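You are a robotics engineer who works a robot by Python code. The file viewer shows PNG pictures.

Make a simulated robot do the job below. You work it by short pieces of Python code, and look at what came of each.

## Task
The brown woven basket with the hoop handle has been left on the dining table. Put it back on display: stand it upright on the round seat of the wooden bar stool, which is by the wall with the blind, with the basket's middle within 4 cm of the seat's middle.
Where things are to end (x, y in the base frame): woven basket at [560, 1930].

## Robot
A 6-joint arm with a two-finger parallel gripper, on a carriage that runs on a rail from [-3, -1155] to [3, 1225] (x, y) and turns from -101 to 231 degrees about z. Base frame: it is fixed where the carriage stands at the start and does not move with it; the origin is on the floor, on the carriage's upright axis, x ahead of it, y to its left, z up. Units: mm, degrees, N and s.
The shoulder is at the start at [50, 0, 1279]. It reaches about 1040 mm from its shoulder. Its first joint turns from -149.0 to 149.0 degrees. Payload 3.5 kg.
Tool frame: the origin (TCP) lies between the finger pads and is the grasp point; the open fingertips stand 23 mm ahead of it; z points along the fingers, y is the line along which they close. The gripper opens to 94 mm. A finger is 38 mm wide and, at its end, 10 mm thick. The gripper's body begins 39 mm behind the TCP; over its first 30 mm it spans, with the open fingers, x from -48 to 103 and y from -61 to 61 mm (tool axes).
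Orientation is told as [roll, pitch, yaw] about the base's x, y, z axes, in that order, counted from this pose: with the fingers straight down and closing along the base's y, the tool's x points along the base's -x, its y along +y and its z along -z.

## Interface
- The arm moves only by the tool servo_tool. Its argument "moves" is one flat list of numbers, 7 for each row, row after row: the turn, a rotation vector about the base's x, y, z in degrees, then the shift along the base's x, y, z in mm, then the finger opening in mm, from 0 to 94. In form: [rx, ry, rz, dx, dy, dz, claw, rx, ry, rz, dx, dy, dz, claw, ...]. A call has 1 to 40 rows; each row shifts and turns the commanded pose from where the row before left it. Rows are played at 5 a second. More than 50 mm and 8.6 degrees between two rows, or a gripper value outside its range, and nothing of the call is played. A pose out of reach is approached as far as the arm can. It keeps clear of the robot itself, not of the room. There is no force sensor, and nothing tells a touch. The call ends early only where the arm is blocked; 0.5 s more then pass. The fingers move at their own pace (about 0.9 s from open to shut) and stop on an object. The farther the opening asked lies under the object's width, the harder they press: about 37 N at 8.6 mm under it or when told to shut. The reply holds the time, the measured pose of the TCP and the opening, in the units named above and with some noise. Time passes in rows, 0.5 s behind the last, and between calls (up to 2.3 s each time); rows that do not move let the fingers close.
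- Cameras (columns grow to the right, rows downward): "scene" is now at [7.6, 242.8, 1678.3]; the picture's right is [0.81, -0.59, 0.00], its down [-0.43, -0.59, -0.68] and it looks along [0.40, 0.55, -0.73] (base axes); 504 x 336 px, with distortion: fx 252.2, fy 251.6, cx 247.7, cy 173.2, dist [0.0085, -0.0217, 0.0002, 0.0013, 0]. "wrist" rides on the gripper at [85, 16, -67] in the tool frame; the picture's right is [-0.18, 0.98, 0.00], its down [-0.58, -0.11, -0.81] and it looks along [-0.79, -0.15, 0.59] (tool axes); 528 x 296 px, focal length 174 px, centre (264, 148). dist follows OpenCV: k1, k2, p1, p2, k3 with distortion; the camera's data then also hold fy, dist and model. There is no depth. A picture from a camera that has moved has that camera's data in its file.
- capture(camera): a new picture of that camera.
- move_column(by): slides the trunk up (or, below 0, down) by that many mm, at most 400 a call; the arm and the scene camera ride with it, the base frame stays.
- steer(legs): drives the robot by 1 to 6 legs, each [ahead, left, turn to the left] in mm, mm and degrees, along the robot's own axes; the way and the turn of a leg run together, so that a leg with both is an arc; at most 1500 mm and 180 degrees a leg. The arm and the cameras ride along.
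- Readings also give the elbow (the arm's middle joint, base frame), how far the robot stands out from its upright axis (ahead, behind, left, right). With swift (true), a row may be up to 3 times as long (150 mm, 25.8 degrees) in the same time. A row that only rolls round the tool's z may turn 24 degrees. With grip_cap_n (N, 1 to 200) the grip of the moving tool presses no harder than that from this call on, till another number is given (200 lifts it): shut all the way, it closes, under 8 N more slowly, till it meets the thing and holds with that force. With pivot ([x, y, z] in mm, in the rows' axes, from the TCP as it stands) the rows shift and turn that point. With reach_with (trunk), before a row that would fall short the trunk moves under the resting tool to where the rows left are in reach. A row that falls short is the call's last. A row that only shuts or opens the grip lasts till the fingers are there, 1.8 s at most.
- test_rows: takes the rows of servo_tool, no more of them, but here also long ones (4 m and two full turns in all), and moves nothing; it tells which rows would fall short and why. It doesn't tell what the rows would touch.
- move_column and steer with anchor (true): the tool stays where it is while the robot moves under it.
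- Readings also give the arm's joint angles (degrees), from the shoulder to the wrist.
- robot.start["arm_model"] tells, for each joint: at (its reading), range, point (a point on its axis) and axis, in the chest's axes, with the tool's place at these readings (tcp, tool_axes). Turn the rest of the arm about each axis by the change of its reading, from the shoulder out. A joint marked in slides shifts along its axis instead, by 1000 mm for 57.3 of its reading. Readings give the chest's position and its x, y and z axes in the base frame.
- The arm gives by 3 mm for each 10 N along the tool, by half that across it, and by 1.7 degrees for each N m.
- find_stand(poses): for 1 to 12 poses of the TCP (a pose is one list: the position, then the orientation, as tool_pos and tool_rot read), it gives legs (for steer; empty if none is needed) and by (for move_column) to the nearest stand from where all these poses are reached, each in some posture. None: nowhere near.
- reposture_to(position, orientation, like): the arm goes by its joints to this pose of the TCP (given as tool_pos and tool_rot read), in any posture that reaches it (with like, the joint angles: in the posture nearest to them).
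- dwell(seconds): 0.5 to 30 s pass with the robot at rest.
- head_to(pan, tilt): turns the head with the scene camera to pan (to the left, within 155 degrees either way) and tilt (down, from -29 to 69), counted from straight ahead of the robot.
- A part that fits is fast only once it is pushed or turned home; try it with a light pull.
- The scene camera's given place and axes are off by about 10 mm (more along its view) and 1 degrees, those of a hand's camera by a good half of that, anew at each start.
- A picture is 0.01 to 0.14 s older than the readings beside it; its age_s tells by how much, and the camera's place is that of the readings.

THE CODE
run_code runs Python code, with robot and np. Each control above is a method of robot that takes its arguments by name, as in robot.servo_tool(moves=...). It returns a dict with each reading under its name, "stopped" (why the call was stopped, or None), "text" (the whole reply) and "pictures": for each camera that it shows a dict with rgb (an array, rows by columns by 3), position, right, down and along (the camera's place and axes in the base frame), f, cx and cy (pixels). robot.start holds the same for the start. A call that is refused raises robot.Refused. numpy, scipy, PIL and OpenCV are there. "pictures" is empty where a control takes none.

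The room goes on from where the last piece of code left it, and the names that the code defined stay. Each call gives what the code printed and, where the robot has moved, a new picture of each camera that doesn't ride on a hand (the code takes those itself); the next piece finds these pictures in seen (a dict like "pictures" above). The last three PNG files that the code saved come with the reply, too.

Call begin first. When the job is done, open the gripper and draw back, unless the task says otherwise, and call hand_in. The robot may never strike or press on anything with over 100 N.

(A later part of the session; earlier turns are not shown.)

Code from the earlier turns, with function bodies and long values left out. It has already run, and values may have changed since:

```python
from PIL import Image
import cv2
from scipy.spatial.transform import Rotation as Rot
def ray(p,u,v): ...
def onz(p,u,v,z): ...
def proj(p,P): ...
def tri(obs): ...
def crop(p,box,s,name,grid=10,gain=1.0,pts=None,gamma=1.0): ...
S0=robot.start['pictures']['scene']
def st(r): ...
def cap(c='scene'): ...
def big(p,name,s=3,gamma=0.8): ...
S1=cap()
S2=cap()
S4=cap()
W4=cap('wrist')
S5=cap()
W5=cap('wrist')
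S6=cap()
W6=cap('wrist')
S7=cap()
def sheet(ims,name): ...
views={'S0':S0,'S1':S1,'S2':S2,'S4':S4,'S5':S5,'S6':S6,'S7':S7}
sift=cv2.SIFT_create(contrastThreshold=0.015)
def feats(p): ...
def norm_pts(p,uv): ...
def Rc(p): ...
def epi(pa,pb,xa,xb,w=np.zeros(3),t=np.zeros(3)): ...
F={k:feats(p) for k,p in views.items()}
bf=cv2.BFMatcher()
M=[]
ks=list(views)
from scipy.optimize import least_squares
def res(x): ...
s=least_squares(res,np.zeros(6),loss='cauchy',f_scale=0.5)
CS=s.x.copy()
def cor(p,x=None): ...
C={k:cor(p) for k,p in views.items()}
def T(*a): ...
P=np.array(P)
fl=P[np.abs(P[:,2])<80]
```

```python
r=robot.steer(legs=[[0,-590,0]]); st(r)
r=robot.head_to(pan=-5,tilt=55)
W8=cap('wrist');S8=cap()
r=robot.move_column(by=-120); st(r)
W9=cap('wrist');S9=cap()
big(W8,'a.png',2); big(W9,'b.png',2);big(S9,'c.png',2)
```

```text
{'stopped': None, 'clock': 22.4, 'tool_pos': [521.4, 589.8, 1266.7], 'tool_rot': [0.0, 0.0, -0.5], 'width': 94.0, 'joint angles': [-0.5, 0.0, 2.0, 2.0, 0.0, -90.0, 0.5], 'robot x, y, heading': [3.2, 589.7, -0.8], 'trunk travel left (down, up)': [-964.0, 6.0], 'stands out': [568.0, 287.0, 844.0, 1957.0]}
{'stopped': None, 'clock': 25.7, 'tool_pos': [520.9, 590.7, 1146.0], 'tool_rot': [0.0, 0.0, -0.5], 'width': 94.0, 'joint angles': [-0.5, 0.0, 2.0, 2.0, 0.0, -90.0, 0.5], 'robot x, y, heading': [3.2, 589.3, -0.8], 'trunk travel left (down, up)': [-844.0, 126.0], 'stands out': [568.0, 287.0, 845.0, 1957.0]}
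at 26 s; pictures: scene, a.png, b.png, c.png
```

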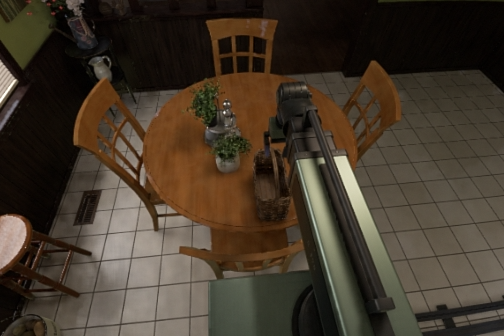

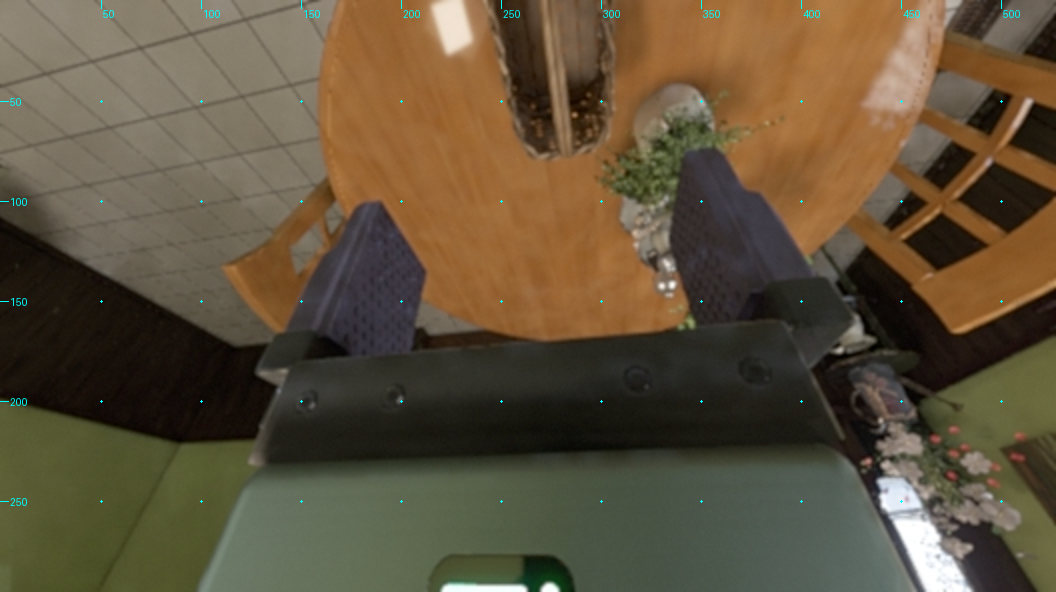

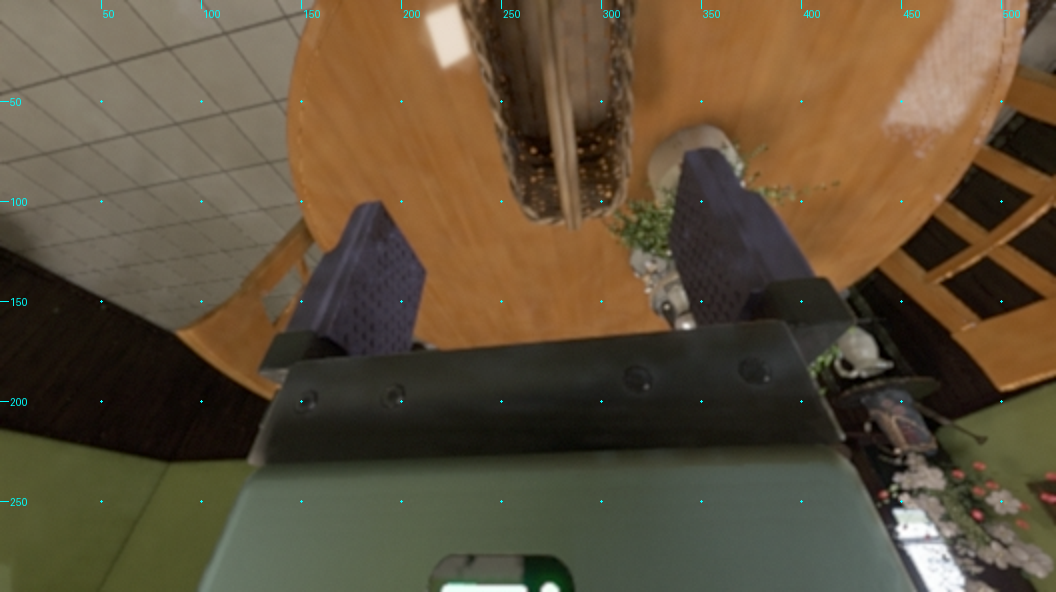

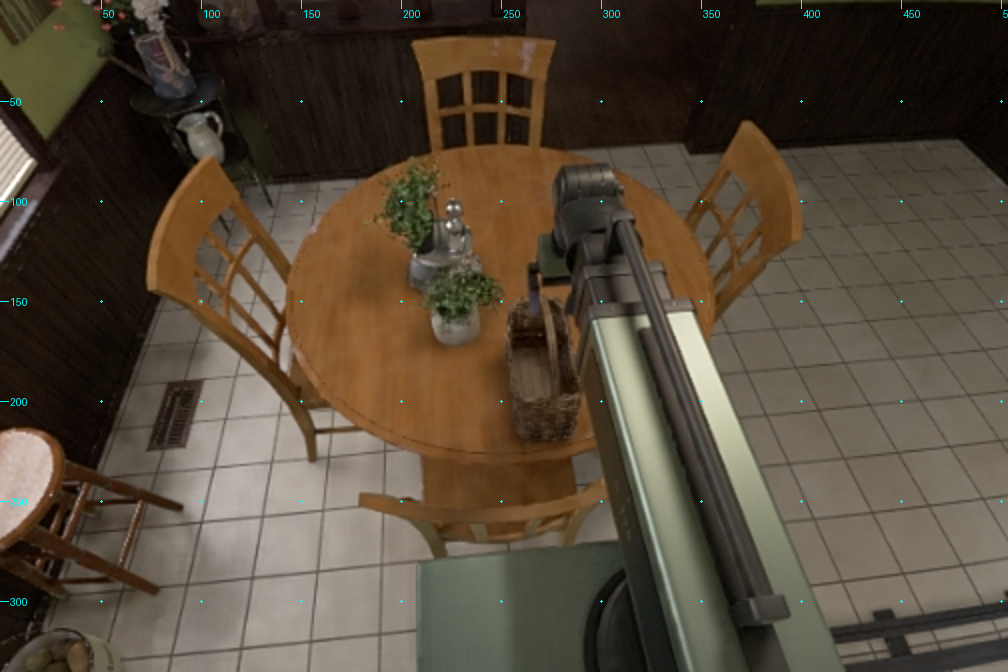

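```python
last=r
def go(dx=0,dy=0,dz=0,rz=0,claw=94,step=25,**kw):
    global last
    n=int(max(1,np.ceil(np.linalg.norm([dx,dy,dz])/step),np.ceil(abs(rz)/5)))
    rows=[0,0,rz/n,dx/n,dy/n,dz/n,claw]*n
    last=robot.servo_tool(moves=rows,**kw); st(last); return last
go(dx=-45,dy=120); WA=cap('wrist')
go(dx=0,dy=-240); WB=cap('wrist'); SB=cap()
big(WA,'a.png',2); big(WB,'b.png',2)
```

```text
{'stopped': None, 'clock': 27.2, 'tool_pos': [474.1, 711.6, 1147.2], 'tool_rot': [-0.1, -0.1, -0.5], 'width': 94.0, 'joint angles': [-16.4, 0.0, 1.1, 1.1, -0.2, -90.0, 16.4], 'robot x, y, heading': [3.2, 589.3, -0.8], 'trunk travel left (down, up)': [-844.0, 126.0], 'stands out': [520.0, 287.0, 845.0, 1957.0]}
{'stopped': None, 'clock': 29.7, 'tool_pos': [476.3, 469.4, 1146.9], 'tool_rot': [0.0, 0.0, -0.5], 'width': 94.0, 'joint angles': [15.4, 0.0, 1.2, 1.2, 0.0, -90.0, -15.4], 'robot x, y, heading': [3.2, 589.3, -0.8], 'trunk travel left (down, up)': [-844.0, 126.0], 'stands out': [525.0, 287.0, 845.0, 1957.0]}
at 30 s; pictures: scene, a.png, b.png
```

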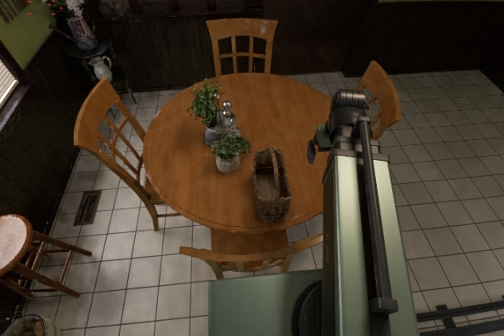

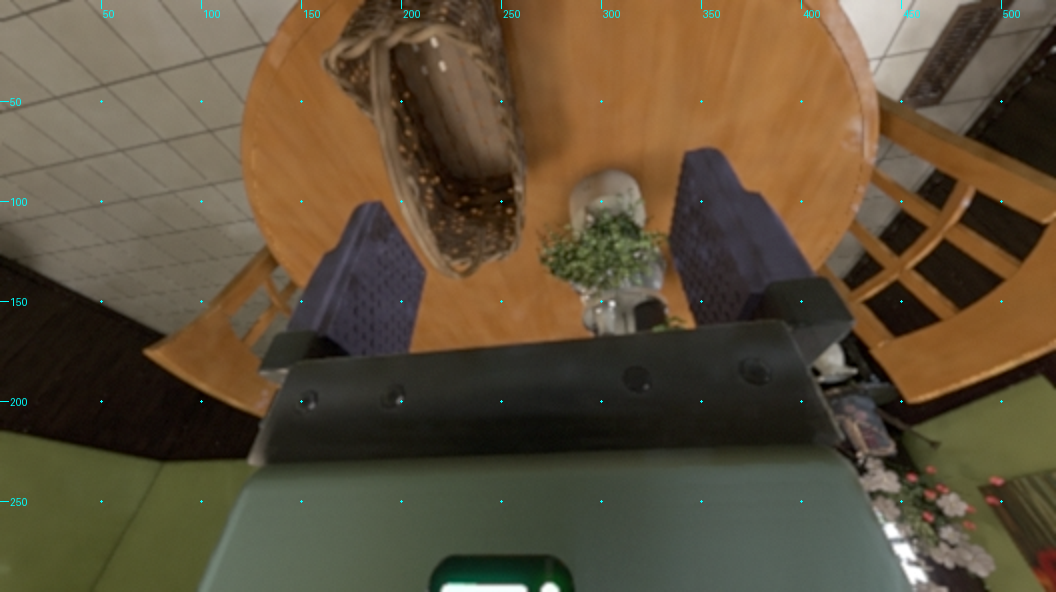

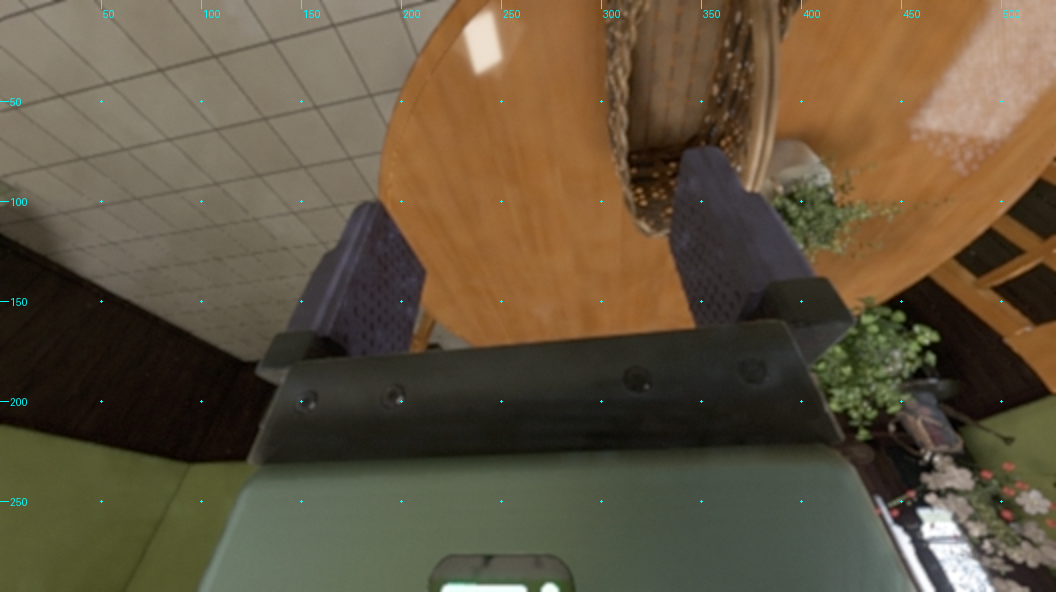

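```python
go(dx=90,dy=40,rz=90); WC=cap('wrist')
go(dy=-60); WD=cap('wrist')
big(WC,'a.png',3); big(WD,'b.png',3)
```

```text
{'stopped': None, 'clock': 33.8, 'tool_pos': [566.1, 509.5, 1147.8], 'tool_rot': [0.2, 0.0, 89.7], 'width': 94.0, 'joint angles': [8.4, 0.0, 3.5, 3.5, 0.0, -90.2, -98.6], 'robot x, y, heading': [3.2, 589.3, -0.8], 'trunk travel left (down, up)': [-844.0, 126.0], 'stands out': [627.0, 287.0, 845.0, 1957.0]}
{'stopped': None, 'clock': 34.9, 'tool_pos': [565.6, 450.2, 1146.4], 'tool_rot': [0.2, -0.1, 89.6], 'width': 94.0, 'joint angles': [14.7, 0.0, 3.9, 3.9, 0.0, -90.2, -104.8], 'robot x, y, heading': [3.2, 589.3, -0.8], 'trunk travel left (down, up)': [-844.0, 126.0], 'stands out': [628.0, 287.0, 845.0, 1957.0]}
at 35 s; pictures: scene, a.png, b.png
```

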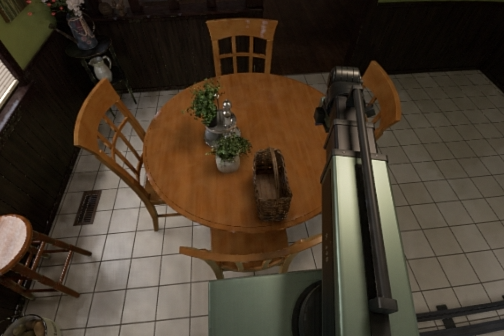

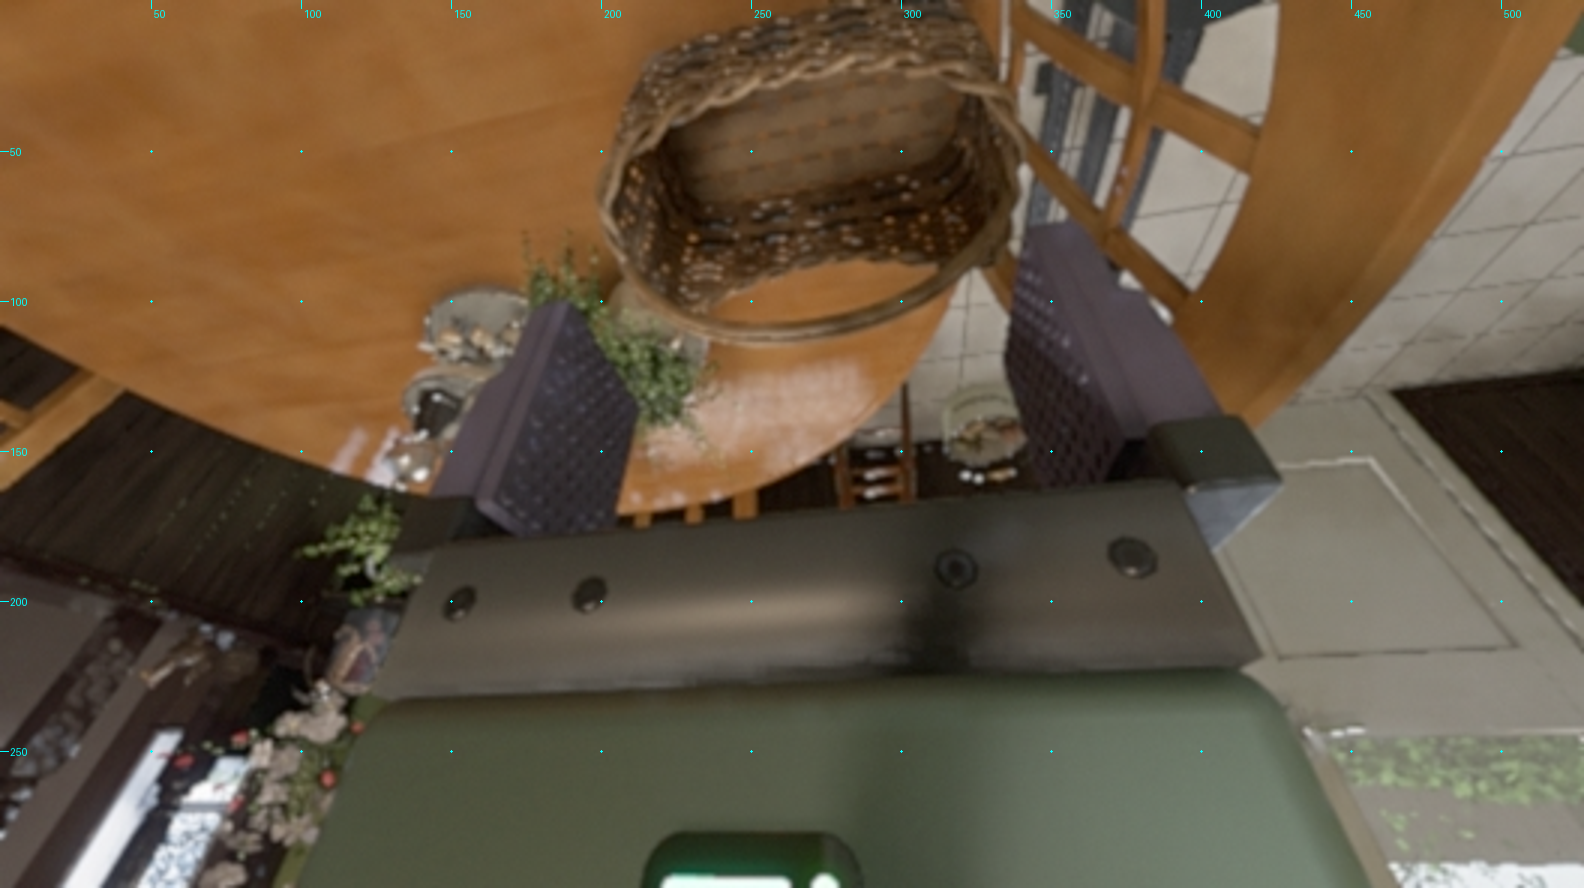

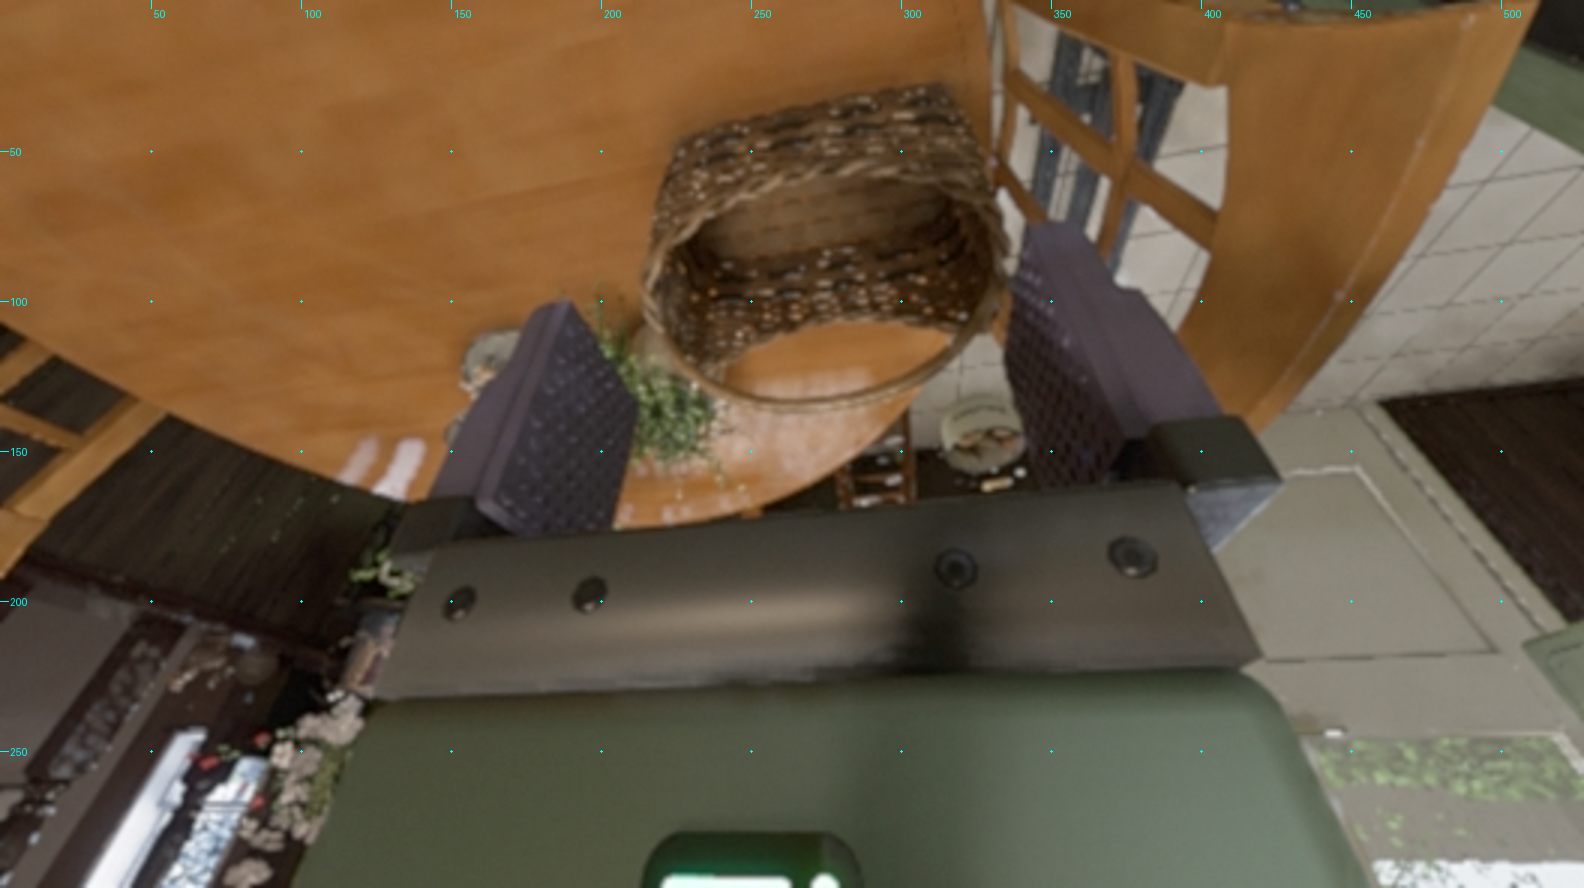

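```python
def pts(l,s): return [((u+.5)/s-.5,(v+.5)/s-.5) for u,v in l]
obs=[(WC,pts([(625,268),(660,305),(700,325),(780,333),(850,322),(910,298),(960,268)],3)),
     (WD,pts([(680,362),(720,392),(790,405),(850,399),(900,383),(950,352)],3)),
     (W9,pts([(540,5),(550,60),(560,120),(568,180),(572,220)],2)),
     (W8,pts([(548,5),(555,60),(561,110),(565,150)],2)),
     (WA,pts([(379,70),(384,120),(398,180),(420,235),(445,268)],2)),
     (WB,pts([(764,10),(767,60),(764,120),(757,170)],2))]
def hoop(x,t):
    cx,cy,top,yaw,a,b=x
    s=a*np.sin(t); z=top-b*(1-np.cos(t))
    return np.c_[cx+s*np.cos(np.radians(yaw)),cy+s*np.sin(np.radians(yaw)),z]
tt=np.linspace(-1.5,1.5,1500)
def rs(x):
    H=hoop(x,tt);o=[]
    for p,uv in obs:
        q=proj(p,H)
        for u in uv:
            d=np.linalg.norm(q-u,axis=1);i=min(d.argmin(),len(tt)-2);tv=q[i+1]-q[i];tv/=np.linalg.norm(tv)
            o.append(tv[0]*(u[1]-q[i,1])-tv[1]*(u[0]-q[i,0]))
    return np.array(o)
h=least_squares(rs,[572,598,1025,1,120,120],diff_step=1e-4);print(h.x,h.fun)
HP=h.x
# base edge of the basket, for table heights
for z in (740,750,760,770):
    print(z,onz(WD,226,46.5,z),onz(WD,313,28.5,z),onz(C['S0'],295,233,z),onz(C['S0'],277,217,z),onz(C['S0'],331,209,z))
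# table edge circle from several views
def P2(l,s): return pts(l,s)
tobs=[(C['S0'],P2([(741,500),(760,600),(860,718),(1000,798),(1200,830),(1400,740),(1437,640),(1390,515),(1200,372),(1080,335),(880,345),(780,405)],3)),
      (C['S4'],P2([(331,320),(350,390),(420,460),(520,486),(620,475),(540,178),(450,188),(380,228)],2)),
      (C['S6'],P2([(549,270),(560,330),(830,483),(920,450),(963,370),(940,280),(850,205),(720,175)],2)),
      (W8,P2([(319,90),(335,190),(540,340),(900,170),(943,40),(330,20)],2))]
def rt(x):
    return np.array([np.linalg.norm(onz(p,u,v,x[2])[:2]-x[:2])-x[3] for p,uv in tobs for u,v in uv])
t=least_squares(rt,[950,650,750,550],loss='soft_l1',f_scale=5);print(t.x,t.fun)
```

```text
[ 575.2  604.1 1010.3   -0.3  132.8  160.3] [-0.3  0.5  0.1  0.5  0.5  0.8  0.1 -0.3 -0.5  0.8  1.1  1.   0.9  3.4  1.5 -0.  -0.5 -0.   0.6  0.2  0.1  0.4 -1.2 -0.5 -0.1  0.1 -0.2 -0.7 -1.4 -1.9 -3. ]
740 [685.7 550.2 740. ] [467.9 551.6 740. ] [487.1 558.8 740. ] [478.5 663.6 740. ] [700.9 552.  740. ]
750 [682.8 546.3 750. ] [469.7 547.7 750. ] [482.1 555.3 750. ] [473.6 659.  750. ] [693.7 548.6 750. ]
760 [680.  542.4 760. ] [471.5 543.7 760. ] [477.2 551.8 760. ] [468.7 654.4 760. ] [686.4 545.1 760. ]
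770 [677.2 538.5 770. ] [473.2 539.8 770. ] [472.2 548.3 770. ] [463.8 649.7 770. ] [679.2 541.7 770. ]
[966.5 648.5 760.7 543.3] [ -5.5   0.4   1.7   4.8   1.6  -4.4   0.2  -0.   -1.    5.1  -0.9  -1.6  -0.2  -5.    3.8   0.6   6.9  -1.2   3.5  -3.2   4.4  -5.9   3.4  -4.1  -2.5  30.3
  40.   -1.2  -4.4 -10.9 -15.1  16.6  -0.5  -0.6]
at 35 s; pictures: none, as the robot has not moved
```

```python
wv={'W4':W4,'W5':W5,'W6':W6,'W8':W8,'W9':W9,'WA':WA,'WB':WB,'WC':WC,'WD':WD}
gm=np.zeros((296,528),np.uint8)
cv2.fillPoly(gm,[np.array([(95,296),(120,230),(125,175),(175,97),(195,97),(217,135),(212,170),(340,158),(330,120),(338,70),(362,70),(430,155),(425,220),(462,296)])],1)
def wfeats(p):
    k,d=feats(p); ok=np.array([gm[int(np.clip(v,0,295)),int(np.clip(u,0,527))]==0 for u,v in k]); return k[ok],d[ok]
def matches(vs,FF,th=8,minb=50):
    out=[];ks=list(vs)
    for i in range(len(ks)):
        for j in range(i+1,len(ks)):
            a,b=ks[i],ks[j]
            if np.linalg.norm(vs[a]['position']-vs[b]['position'])<minb: continue
            m=[x for x,y in bf.knnMatch(FF[a][1],FF[b][1],k=2) if x.distance<0.7*y.distance]
            if len(m)<8: continue
            xa=norm_pts(vs[a],FF[a][0][[x.queryIdx for x in m]]); xb=norm_pts(vs[b],FF[b][0][[x.trainIdx for x in m]])
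            e=epi(vs[a],vs[b],xa,xb); ok=np.abs(e)<th
            if ok.sum()>7: out.append((a,b,xa[ok],xb[ok]))
    return out
FW={k:wfeats(p) for k,p in wv.items()}
MW=matches(wv,FW); print([(a,b,len(x)) for a,b,x,y in MW])
def resw(x):
    return np.concatenate([epi(wv[a],wv[b],xa,xb,x[:3],x[3:]) for a,b,xa,xb in MW]+[x[3:]/4,x[:3]/.6])
sw=least_squares(resw,np.zeros(6),loss='cauchy',f_scale=0.7)
print(np.round(sw.x,2).tolist(),np.median(np.abs(resw(np.zeros(6)))),np.median(np.abs(sw.fun)))
CW=sw.x
obs0=obs; obs=[(cor(p,CW),uv) for p,uv in obs0]
h=least_squares(rs,HP,diff_step=1e-4);print(h.x,h.fun)
```

```text
[('W4', 'W5', 14), ('W4', 'W8', 65), ('W4', 'W9', 43), ('W4', 'WA', 21), ('W4', 'WB', 82), ('W5', 'W8', 24), ('W5', 'W9', 12), ('W5', 'WA', 41), ('W5', 'WB', 12), ('W6', 'WA', 8), ('W8', 'W9', 86), ('W8', 'WA', 43), ('W8', 'WB', 47), ('W9', 'WA', 32), ('W9', 'WB', 54), ('W9', 'WC', 11), ('WA', 'WB', 16), ('WC', 'WD', 74)]
[-0.07, 0.14, 0.07, 1.71, -0.01, 0.0] 0.327338689667829 0.3219141294104044
[ 573.7  606.4 1009.7   -0.5  133.4  166.4] [-0.4  0.6  0.4  0.9  0.8  0.9 -0.2 -0.4 -0.4  1.   1.2  0.9  0.4  3.6  1.7  0.1 -0.6  0.2  0.5  0.1 -0.1 -0.  -1.4 -0.6 -0.1  0.2  0.4 -0.5 -1.4 -2.1 -3.4]
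at 35 s; pictures: none, as the robot has not moved
```

```python
tp=np.array(last['tool_pos'])
go(dx=574-tp[0],dy=604-tp[1],rz=-last['tool_rot'][2])
last=robot.move_column(by=-65); st(last)
WE=cap('wrist')
go(dy=30); WF=cap('wrist')
go(dy=-60); WG=cap('wrist')
go(dy=30); WH=cap('wrist')
sheet([crop(p,(190,0,360,170),3,None,gamma=.8,grid=20,pts=proj(p,hoop(HP,np.linspace(-1.2,1.2,25)))) for p in (WF,WH,WG)],'a.png')
big(WH,'b.png',3)
```

```text
{'stopped': None, 'clock': 38.9, 'tool_pos': [576.2, 602.7, 1147.5], 'tool_rot': [-0.1, 0.1, -0.2], 'width': 94.0, 'joint angles': [-1.9, 0.0, 3.6, 3.6, -0.1, -90.1, 1.4], 'robot x, y, heading': [3.2, 589.3, -0.8], 'trunk travel left (down, up)': [-844.0, 126.0], 'stands out': [622.0, 287.0, 845.0, 1957.0]}
{'stopped': None, 'clock': 40.0, 'tool_pos': [575.3, 602.6, 1081.2], 'tool_rot': [0.1, 0.1, 0.0], 'width': 94.0, 'joint angles': [-1.8, 0.0, 3.5, 3.5, 0.0, -90.1, 1.2], 'robot x, y, heading': [3.2, 589.3, -0.8], 'trunk travel left (down, up)': [-779.0, 191.0], 'stands out': [622.0, 287.0, 845.0, 1957.0]}
{'stopped': None, 'clock': 40.9, 'tool_pos': [575.0, 632.9, 1082.3], 'tool_rot': [0.0, 0.1, 0.0], 'width': 94.0, 'joint angles': [-5.2, 0.0, 3.6, 3.6, -0.1, -90.1, 4.7], 'robot x, y, heading': [3.2, 589.3, -0.8], 'trunk travel left (down, up)': [-779.0, 191.0], 'stands out': [622.0, 287.0, 845.0, 1957.0]}
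{'stopped': None, 'clock': 41.8, 'tool_pos': [575.3, 573.2, 1081.5], 'tool_rot': [0.2, 0.1, 0.0], 'width': 94.0, 'joint angles': [1.4, 0.0, 3.6, 3.6, 0.1, -90.1, -2.0], 'robot x, y, heading': [3.2, 589.3, -0.8], 'trunk travel left (down, up)': [-779.0, 191.0], 'stands out': [622.0, 287.0, 845.0, 1957.0]}
{'stopped': None, 'clock': 42.7, 'tool_pos': [574.5, 603.2, 1082.3], 'tool_rot': [0.0, 0.1, 0.0], 'width': 94.0, 'joint angles': [-1.9, 0.0, 3.5, 3.5, -0.1, -90.1, 1.3], 'robot x, y, heading': [3.2, 589.3, -0.8], 'trunk travel left (down, up)': [-779.0, 191.0], 'stands out': [621.0, 287.0, 845.0, 1957.0]}
at 43 s; pictures: scene, a.png, b.png
```

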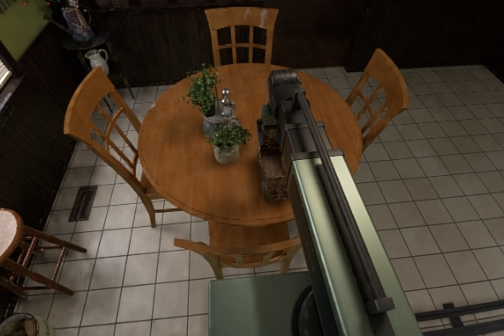

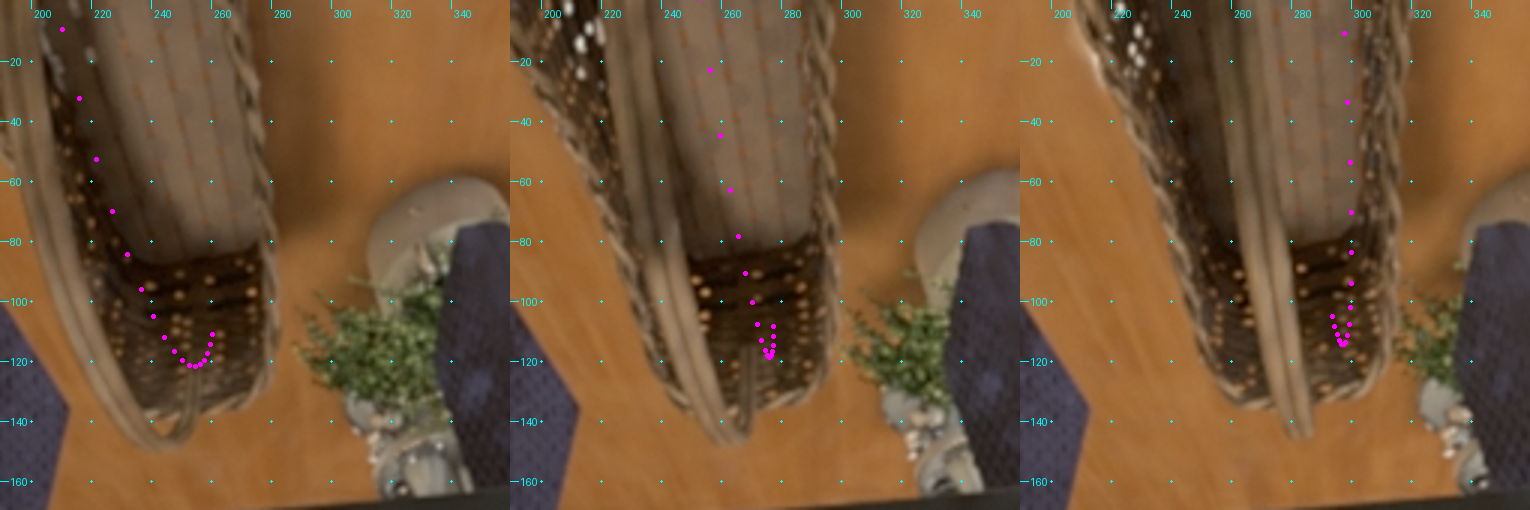

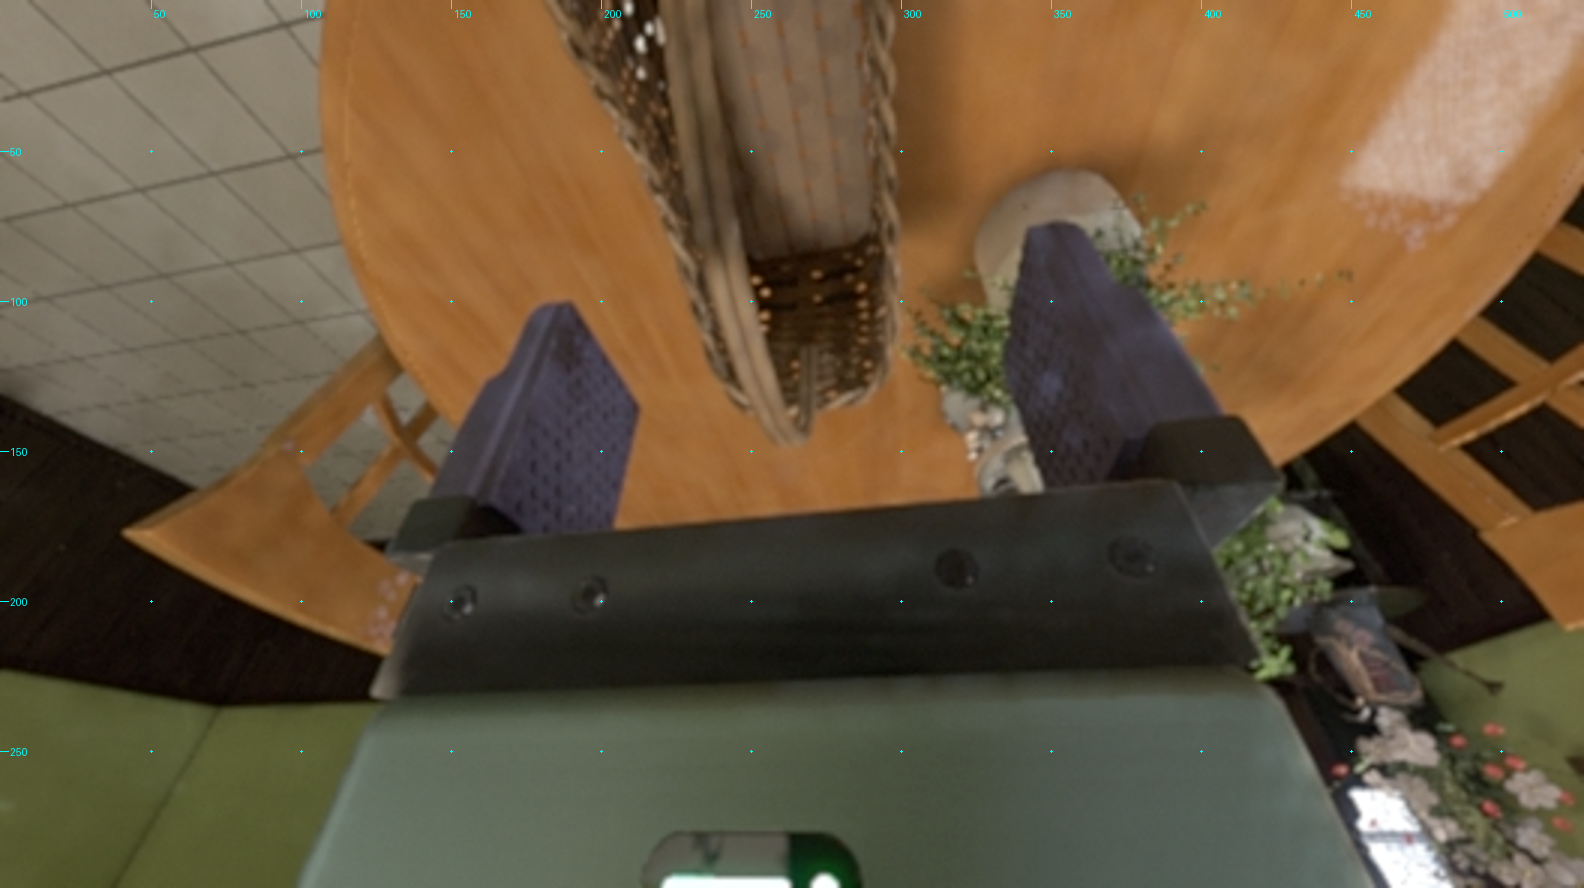

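```python
SH=cap()
ring=lambda z:np.array([[x,y,z] for x,y in [(472,545),(680,545),(680,655),(472,655)]])
sheet([crop(p,(200,100,320,250),6,None,gamma=.7,pts=np.r_[proj(cor(p),ring(760)),proj(cor(p),hoop(HP,np.linspace(-1.2,1.2,13)))]) for p in (SB,SH)],'a.png')
sheet([crop(p,(190,0,360,170),3,None,gamma=.8,grid=20,pts=np.r_[proj(p,ring(760)),proj(p,hoop(HP,np.linspace(-1.2,1.2,25)))]) for p in (W9,WE,WH)],'b.png')
for p in (W9,WA,WE,WF,WG,WH): print({k:np.round(v,3).tolist() for k,v in p.items() if k!='rgb'})
```

```text
{'position': [436.4, 606.2, 1213.7], 'right': [0.192, 0.982, -0.0], 'down': [0.579, -0.113, 0.807], 'along': [0.792, -0.155, -0.59], 'f': 174.5, 'cx': 264.0, 'cy': 148.0, 'age_s': 0.045}
{'position': [390.7, 727.0, 1213.3], 'right': [0.193, 0.981, -0.003], 'down': [0.58, -0.112, 0.807], 'along': [0.791, -0.158, -0.591], 'f': 174.5, 'cx': 264.0, 'cy': 148.0, 'age_s': 0.038}
{'position': [489.8, 618.9, 1147.3], 'right': [0.182, 0.983, -0.002], 'down': [0.584, -0.106, 0.805], 'along': [0.791, -0.148, -0.594], 'f': 174.5, 'cx': 264.0, 'cy': 148.0, 'age_s': 0.034}
{'position': [490.3, 648.9, 1148.4], 'right': [0.183, 0.983, -0.001], 'down': [0.584, -0.108, 0.804], 'along': [0.791, -0.147, -0.594], 'f': 174.5, 'cx': 264.0, 'cy': 148.0, 'age_s': 0.033}
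{'position': [492.2, 588.8, 1149.1], 'right': [0.183, 0.983, 0.002], 'down': [0.583, -0.11, 0.805], 'along': [0.791, -0.146, -0.594], 'f': 174.5, 'cx': 264.0, 'cy': 148.0, 'age_s': 0.051}
{'position': [490.6, 618.7, 1148.5], 'right': [0.184, 0.983, -0.002], 'down': [0.584, -0.107, 0.805], 'along': [0.791, -0.149, -0.594], 'f': 174.5, 'cx': 264.0, 'cy': 148.0, 'age_s': 0.037}
at 43 s; pictures: a.png, b.png
```

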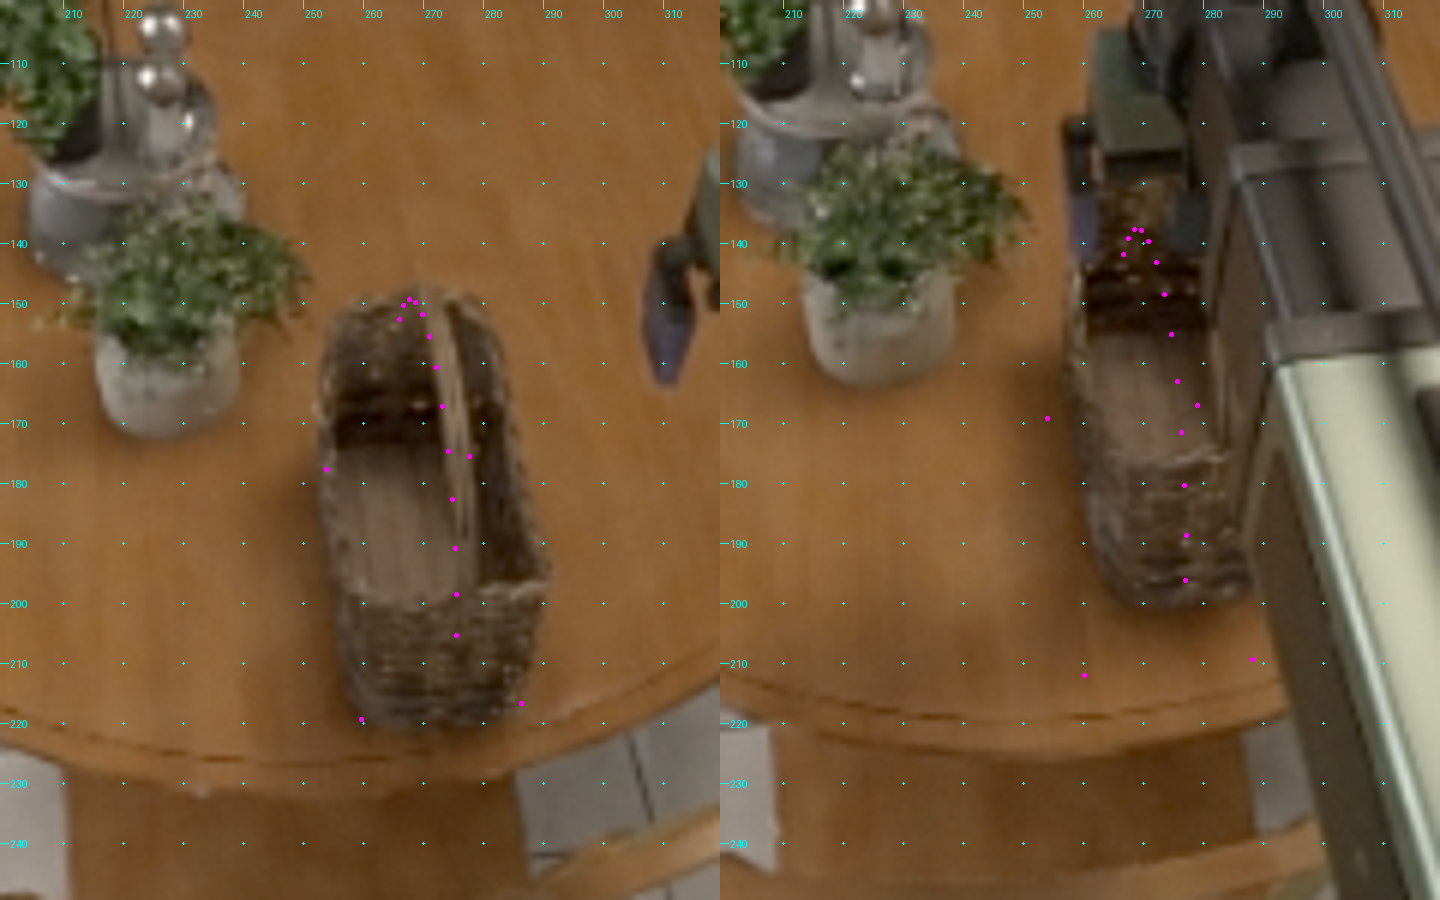

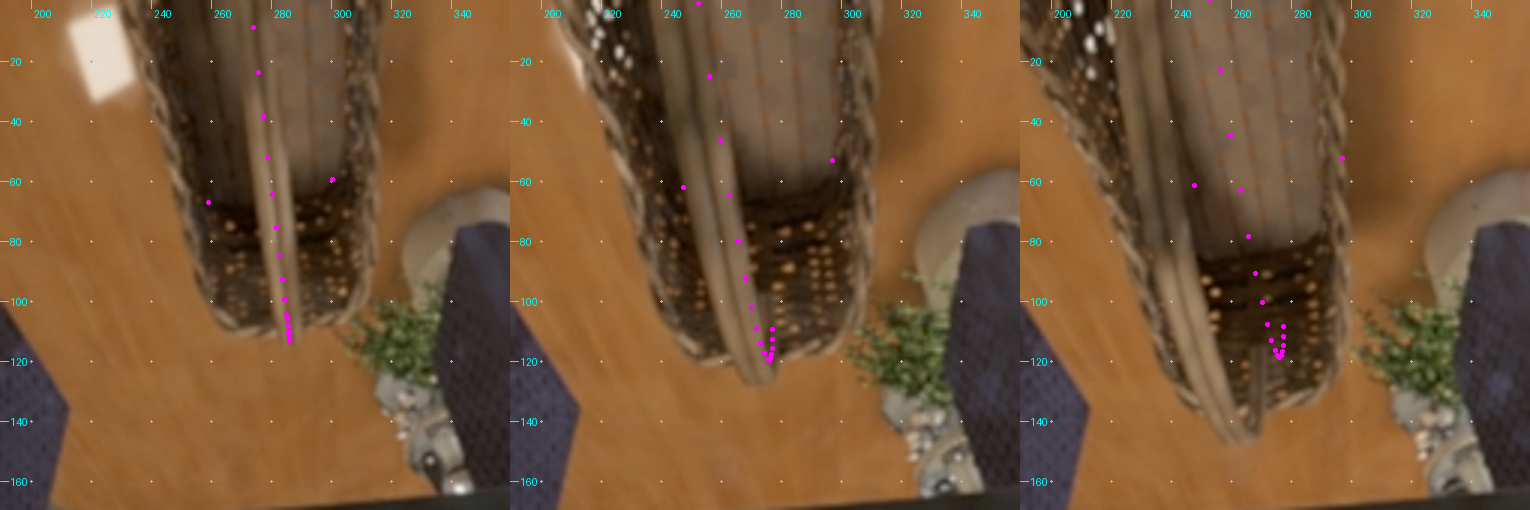

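```python
last=robot.dwell(seconds=2); WI=cap('wrist')
last=robot.move_column(by=65); st(last)
WJ=cap('wrist')
go(dx=40,dy=-120,rz=90); WK=cap('wrist'); SK=cap()
sheet([crop(p,(190,0,360,170),3,None,gamma=.8,grid=20) for p in (WH,WI,WJ)],'a.png')
big(WK,'b.png',3)
sheet([crop(p,(160,60,330,290),4,None,gamma=.7,grid=20) for p in (SB,SK)],'c.png')
```

```text
{'stopped': None, 'clock': 46.0, 'tool_pos': [574.6, 601.7, 1147.4], 'tool_rot': [0.1, 0.1, 0.0], 'width': 94.0, 'joint angles': [-1.9, 0.0, 3.5, 3.5, 0.0, -90.1, 1.3], 'robot x, y, heading': [3.2, 589.3, -0.8], 'trunk travel left (down, up)': [-844.0, 126.0], 'stands out': [622.0, 287.0, 845.0, 1957.0]}
{'stopped': None, 'clock': 50.0, 'tool_pos': [614.4, 482.8, 1148.3], 'tool_rot': [0.3, -0.2, 89.5], 'width': 94.0, 'joint angles': [10.4, 0.0, 5.0, 5.0, 0.1, -90.2, -100.4], 'robot x, y, heading': [3.2, 589.3, -0.8], 'trunk travel left (down, up)': [-844.0, 126.0], 'stands out': [676.0, 287.0, 845.0, 1957.0]}
at 50 s; pictures: scene, a.png, b.png, c.png
```

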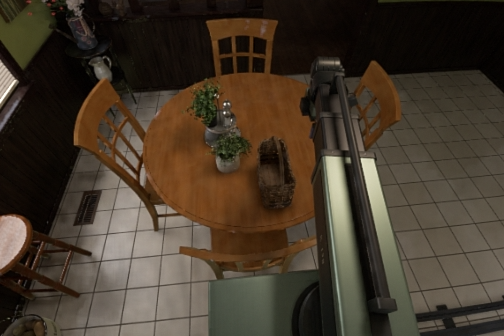

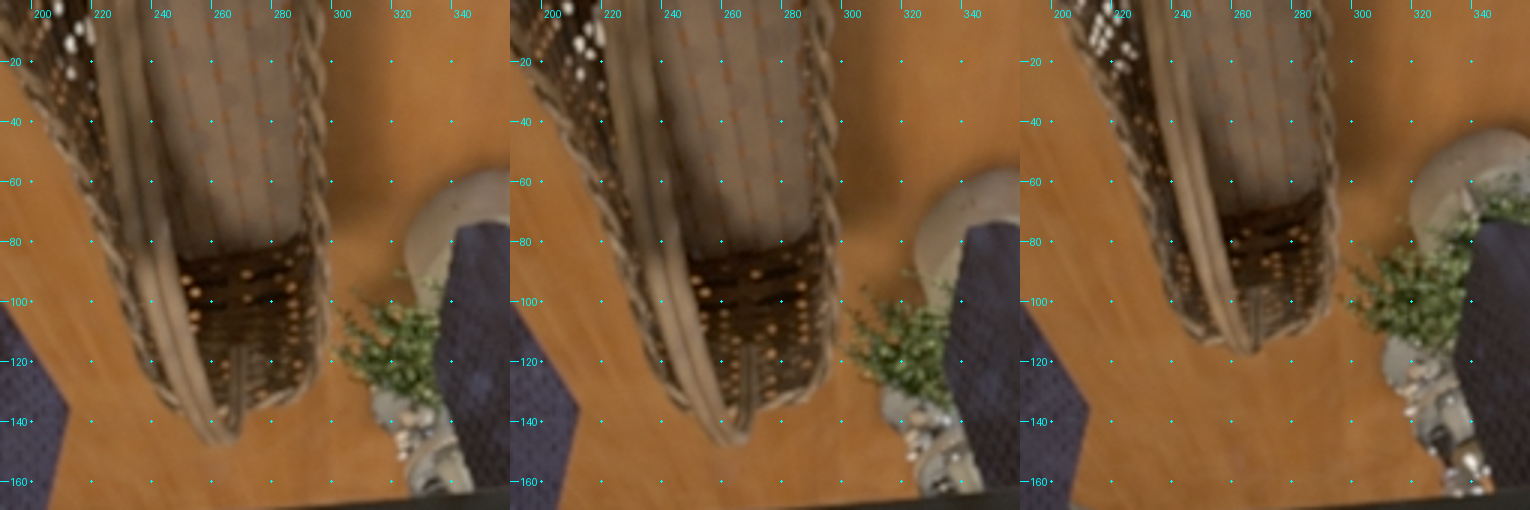

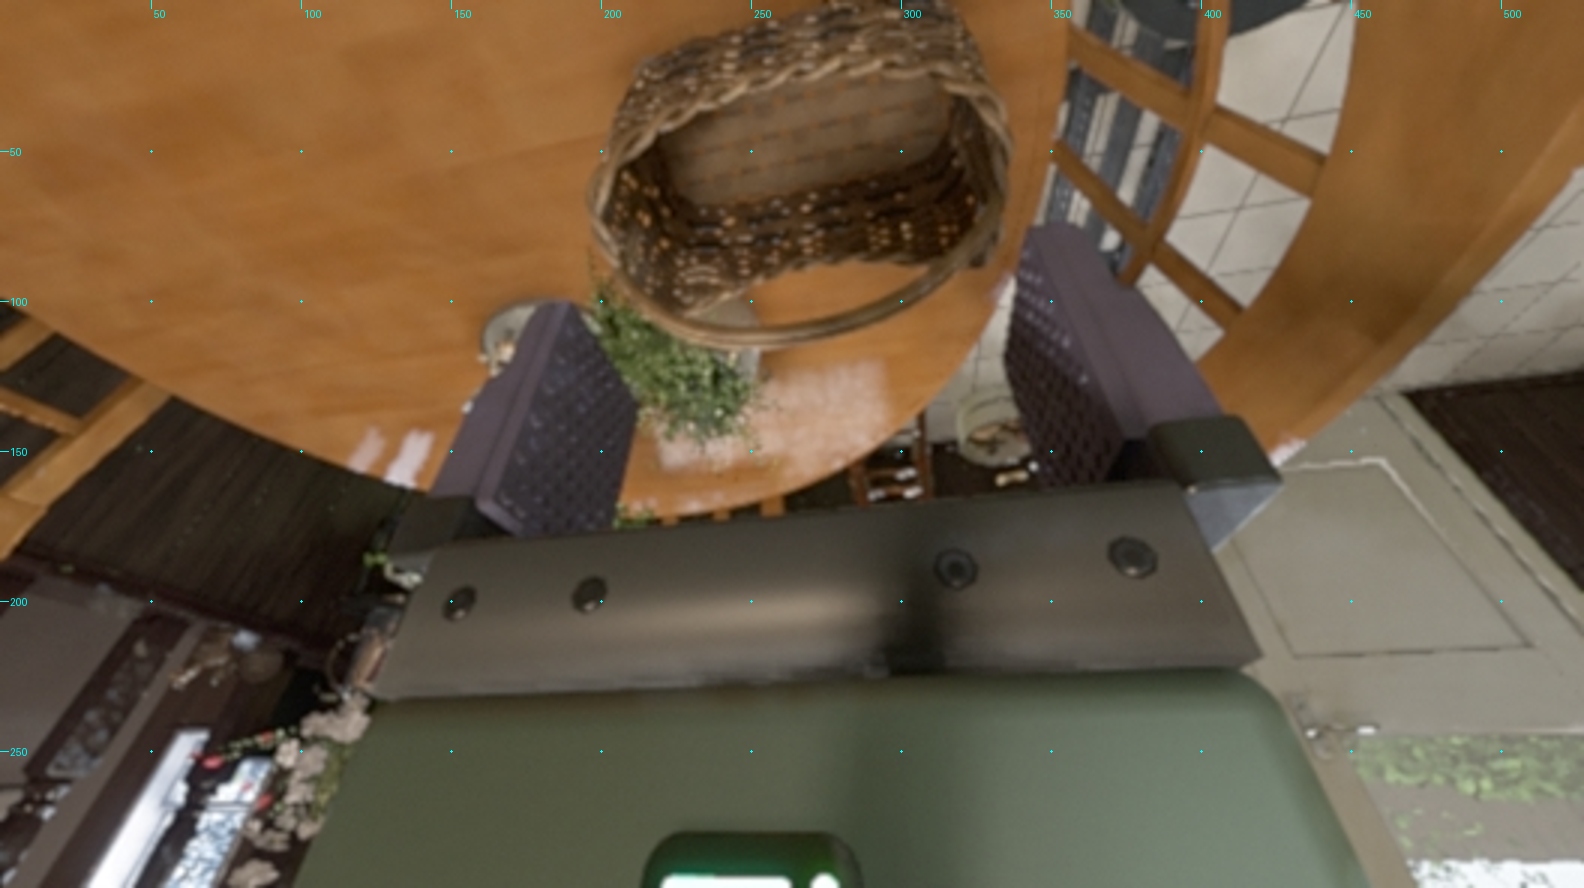

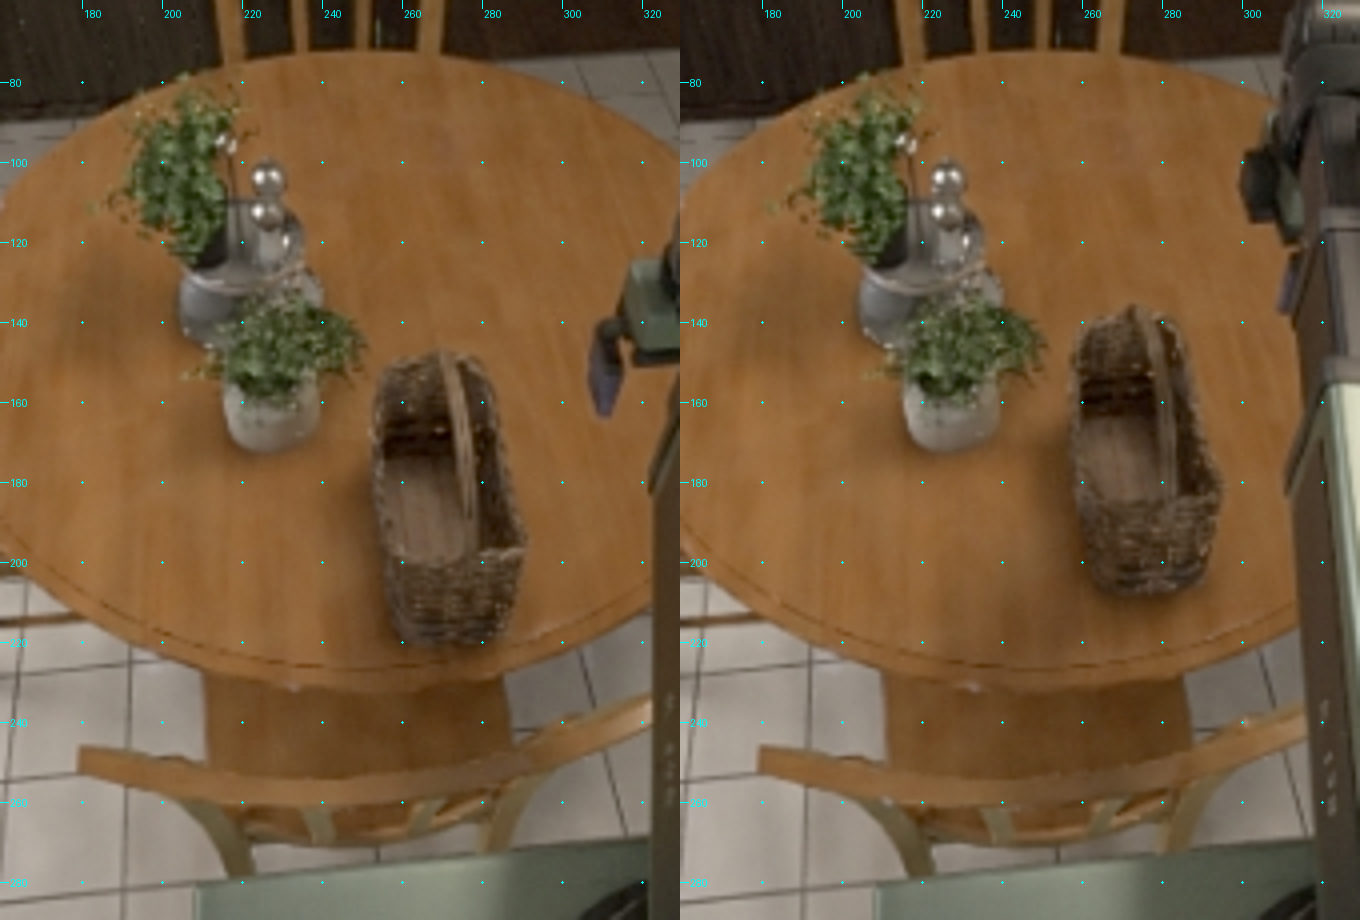

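```python
def cpts(l,ox): return [(190+(u-ox+.5)/3-.5,(v+.5)/3-.5) for u,v in l]
obs=[(WK,pts([(620,275),(660,312),(700,330),(770,337),(840,326),(900,301),(950,265)],3)),
     (WF,cpts([(22,60),(42,170),(72,280),(108,370),(135,420)],0)),
     (WH,pts([(685,20),(698,120),(716,240),(740,340),(768,412)],3)),
     (WG,cpts([(1245,30),(1252,130),(1266,250),(1283,350),(1295,415)],1020)),
     (WJ,cpts([(1168,20),(1181,120),(1202,220),(1222,300)],1020))]
h=least_squares(rs,[628,585,1015,0,130,160],diff_step=1e-4);print(h.x,h.fun)
HP2=h.x
print(tri([(cor(SK),279.5,160),(WK,258,112)]))
for z in (750,760):
    print(z,onz(WK,214,20,z),onz(WK,313,-1,z))
sheet([crop(p,(190,0,360,170),3,None,gamma=.8,grid=20,pts=proj(p,hoop(HP2,np.linspace(-1.2,1.2,25)))) for p in (WF,WH,WG)],'a.png')
```

```text
[ 629.5  578.4 1008.3   -0.3  153.3  228.1] [ 0.   0.1 -0.3 -0.  -0.1  0.2  0.8  0.3  0.  -0.6 -1.3 -0.5  0.8  1.   2.1  2.1  1.3 -2.1 -0.4  0.2 -0.6 -0.5 -1.1 -0.3 -0.7 -0.4]
(array([626.3, 579. , 982.8]), [25.4, 25.4])
750 [735.7 519.5 750. ] [518.4 524.5 750. ]
760 [732.7 516.9 760. ] [520.1 521.8 760. ]
at 50 s; pictures: a.png
```

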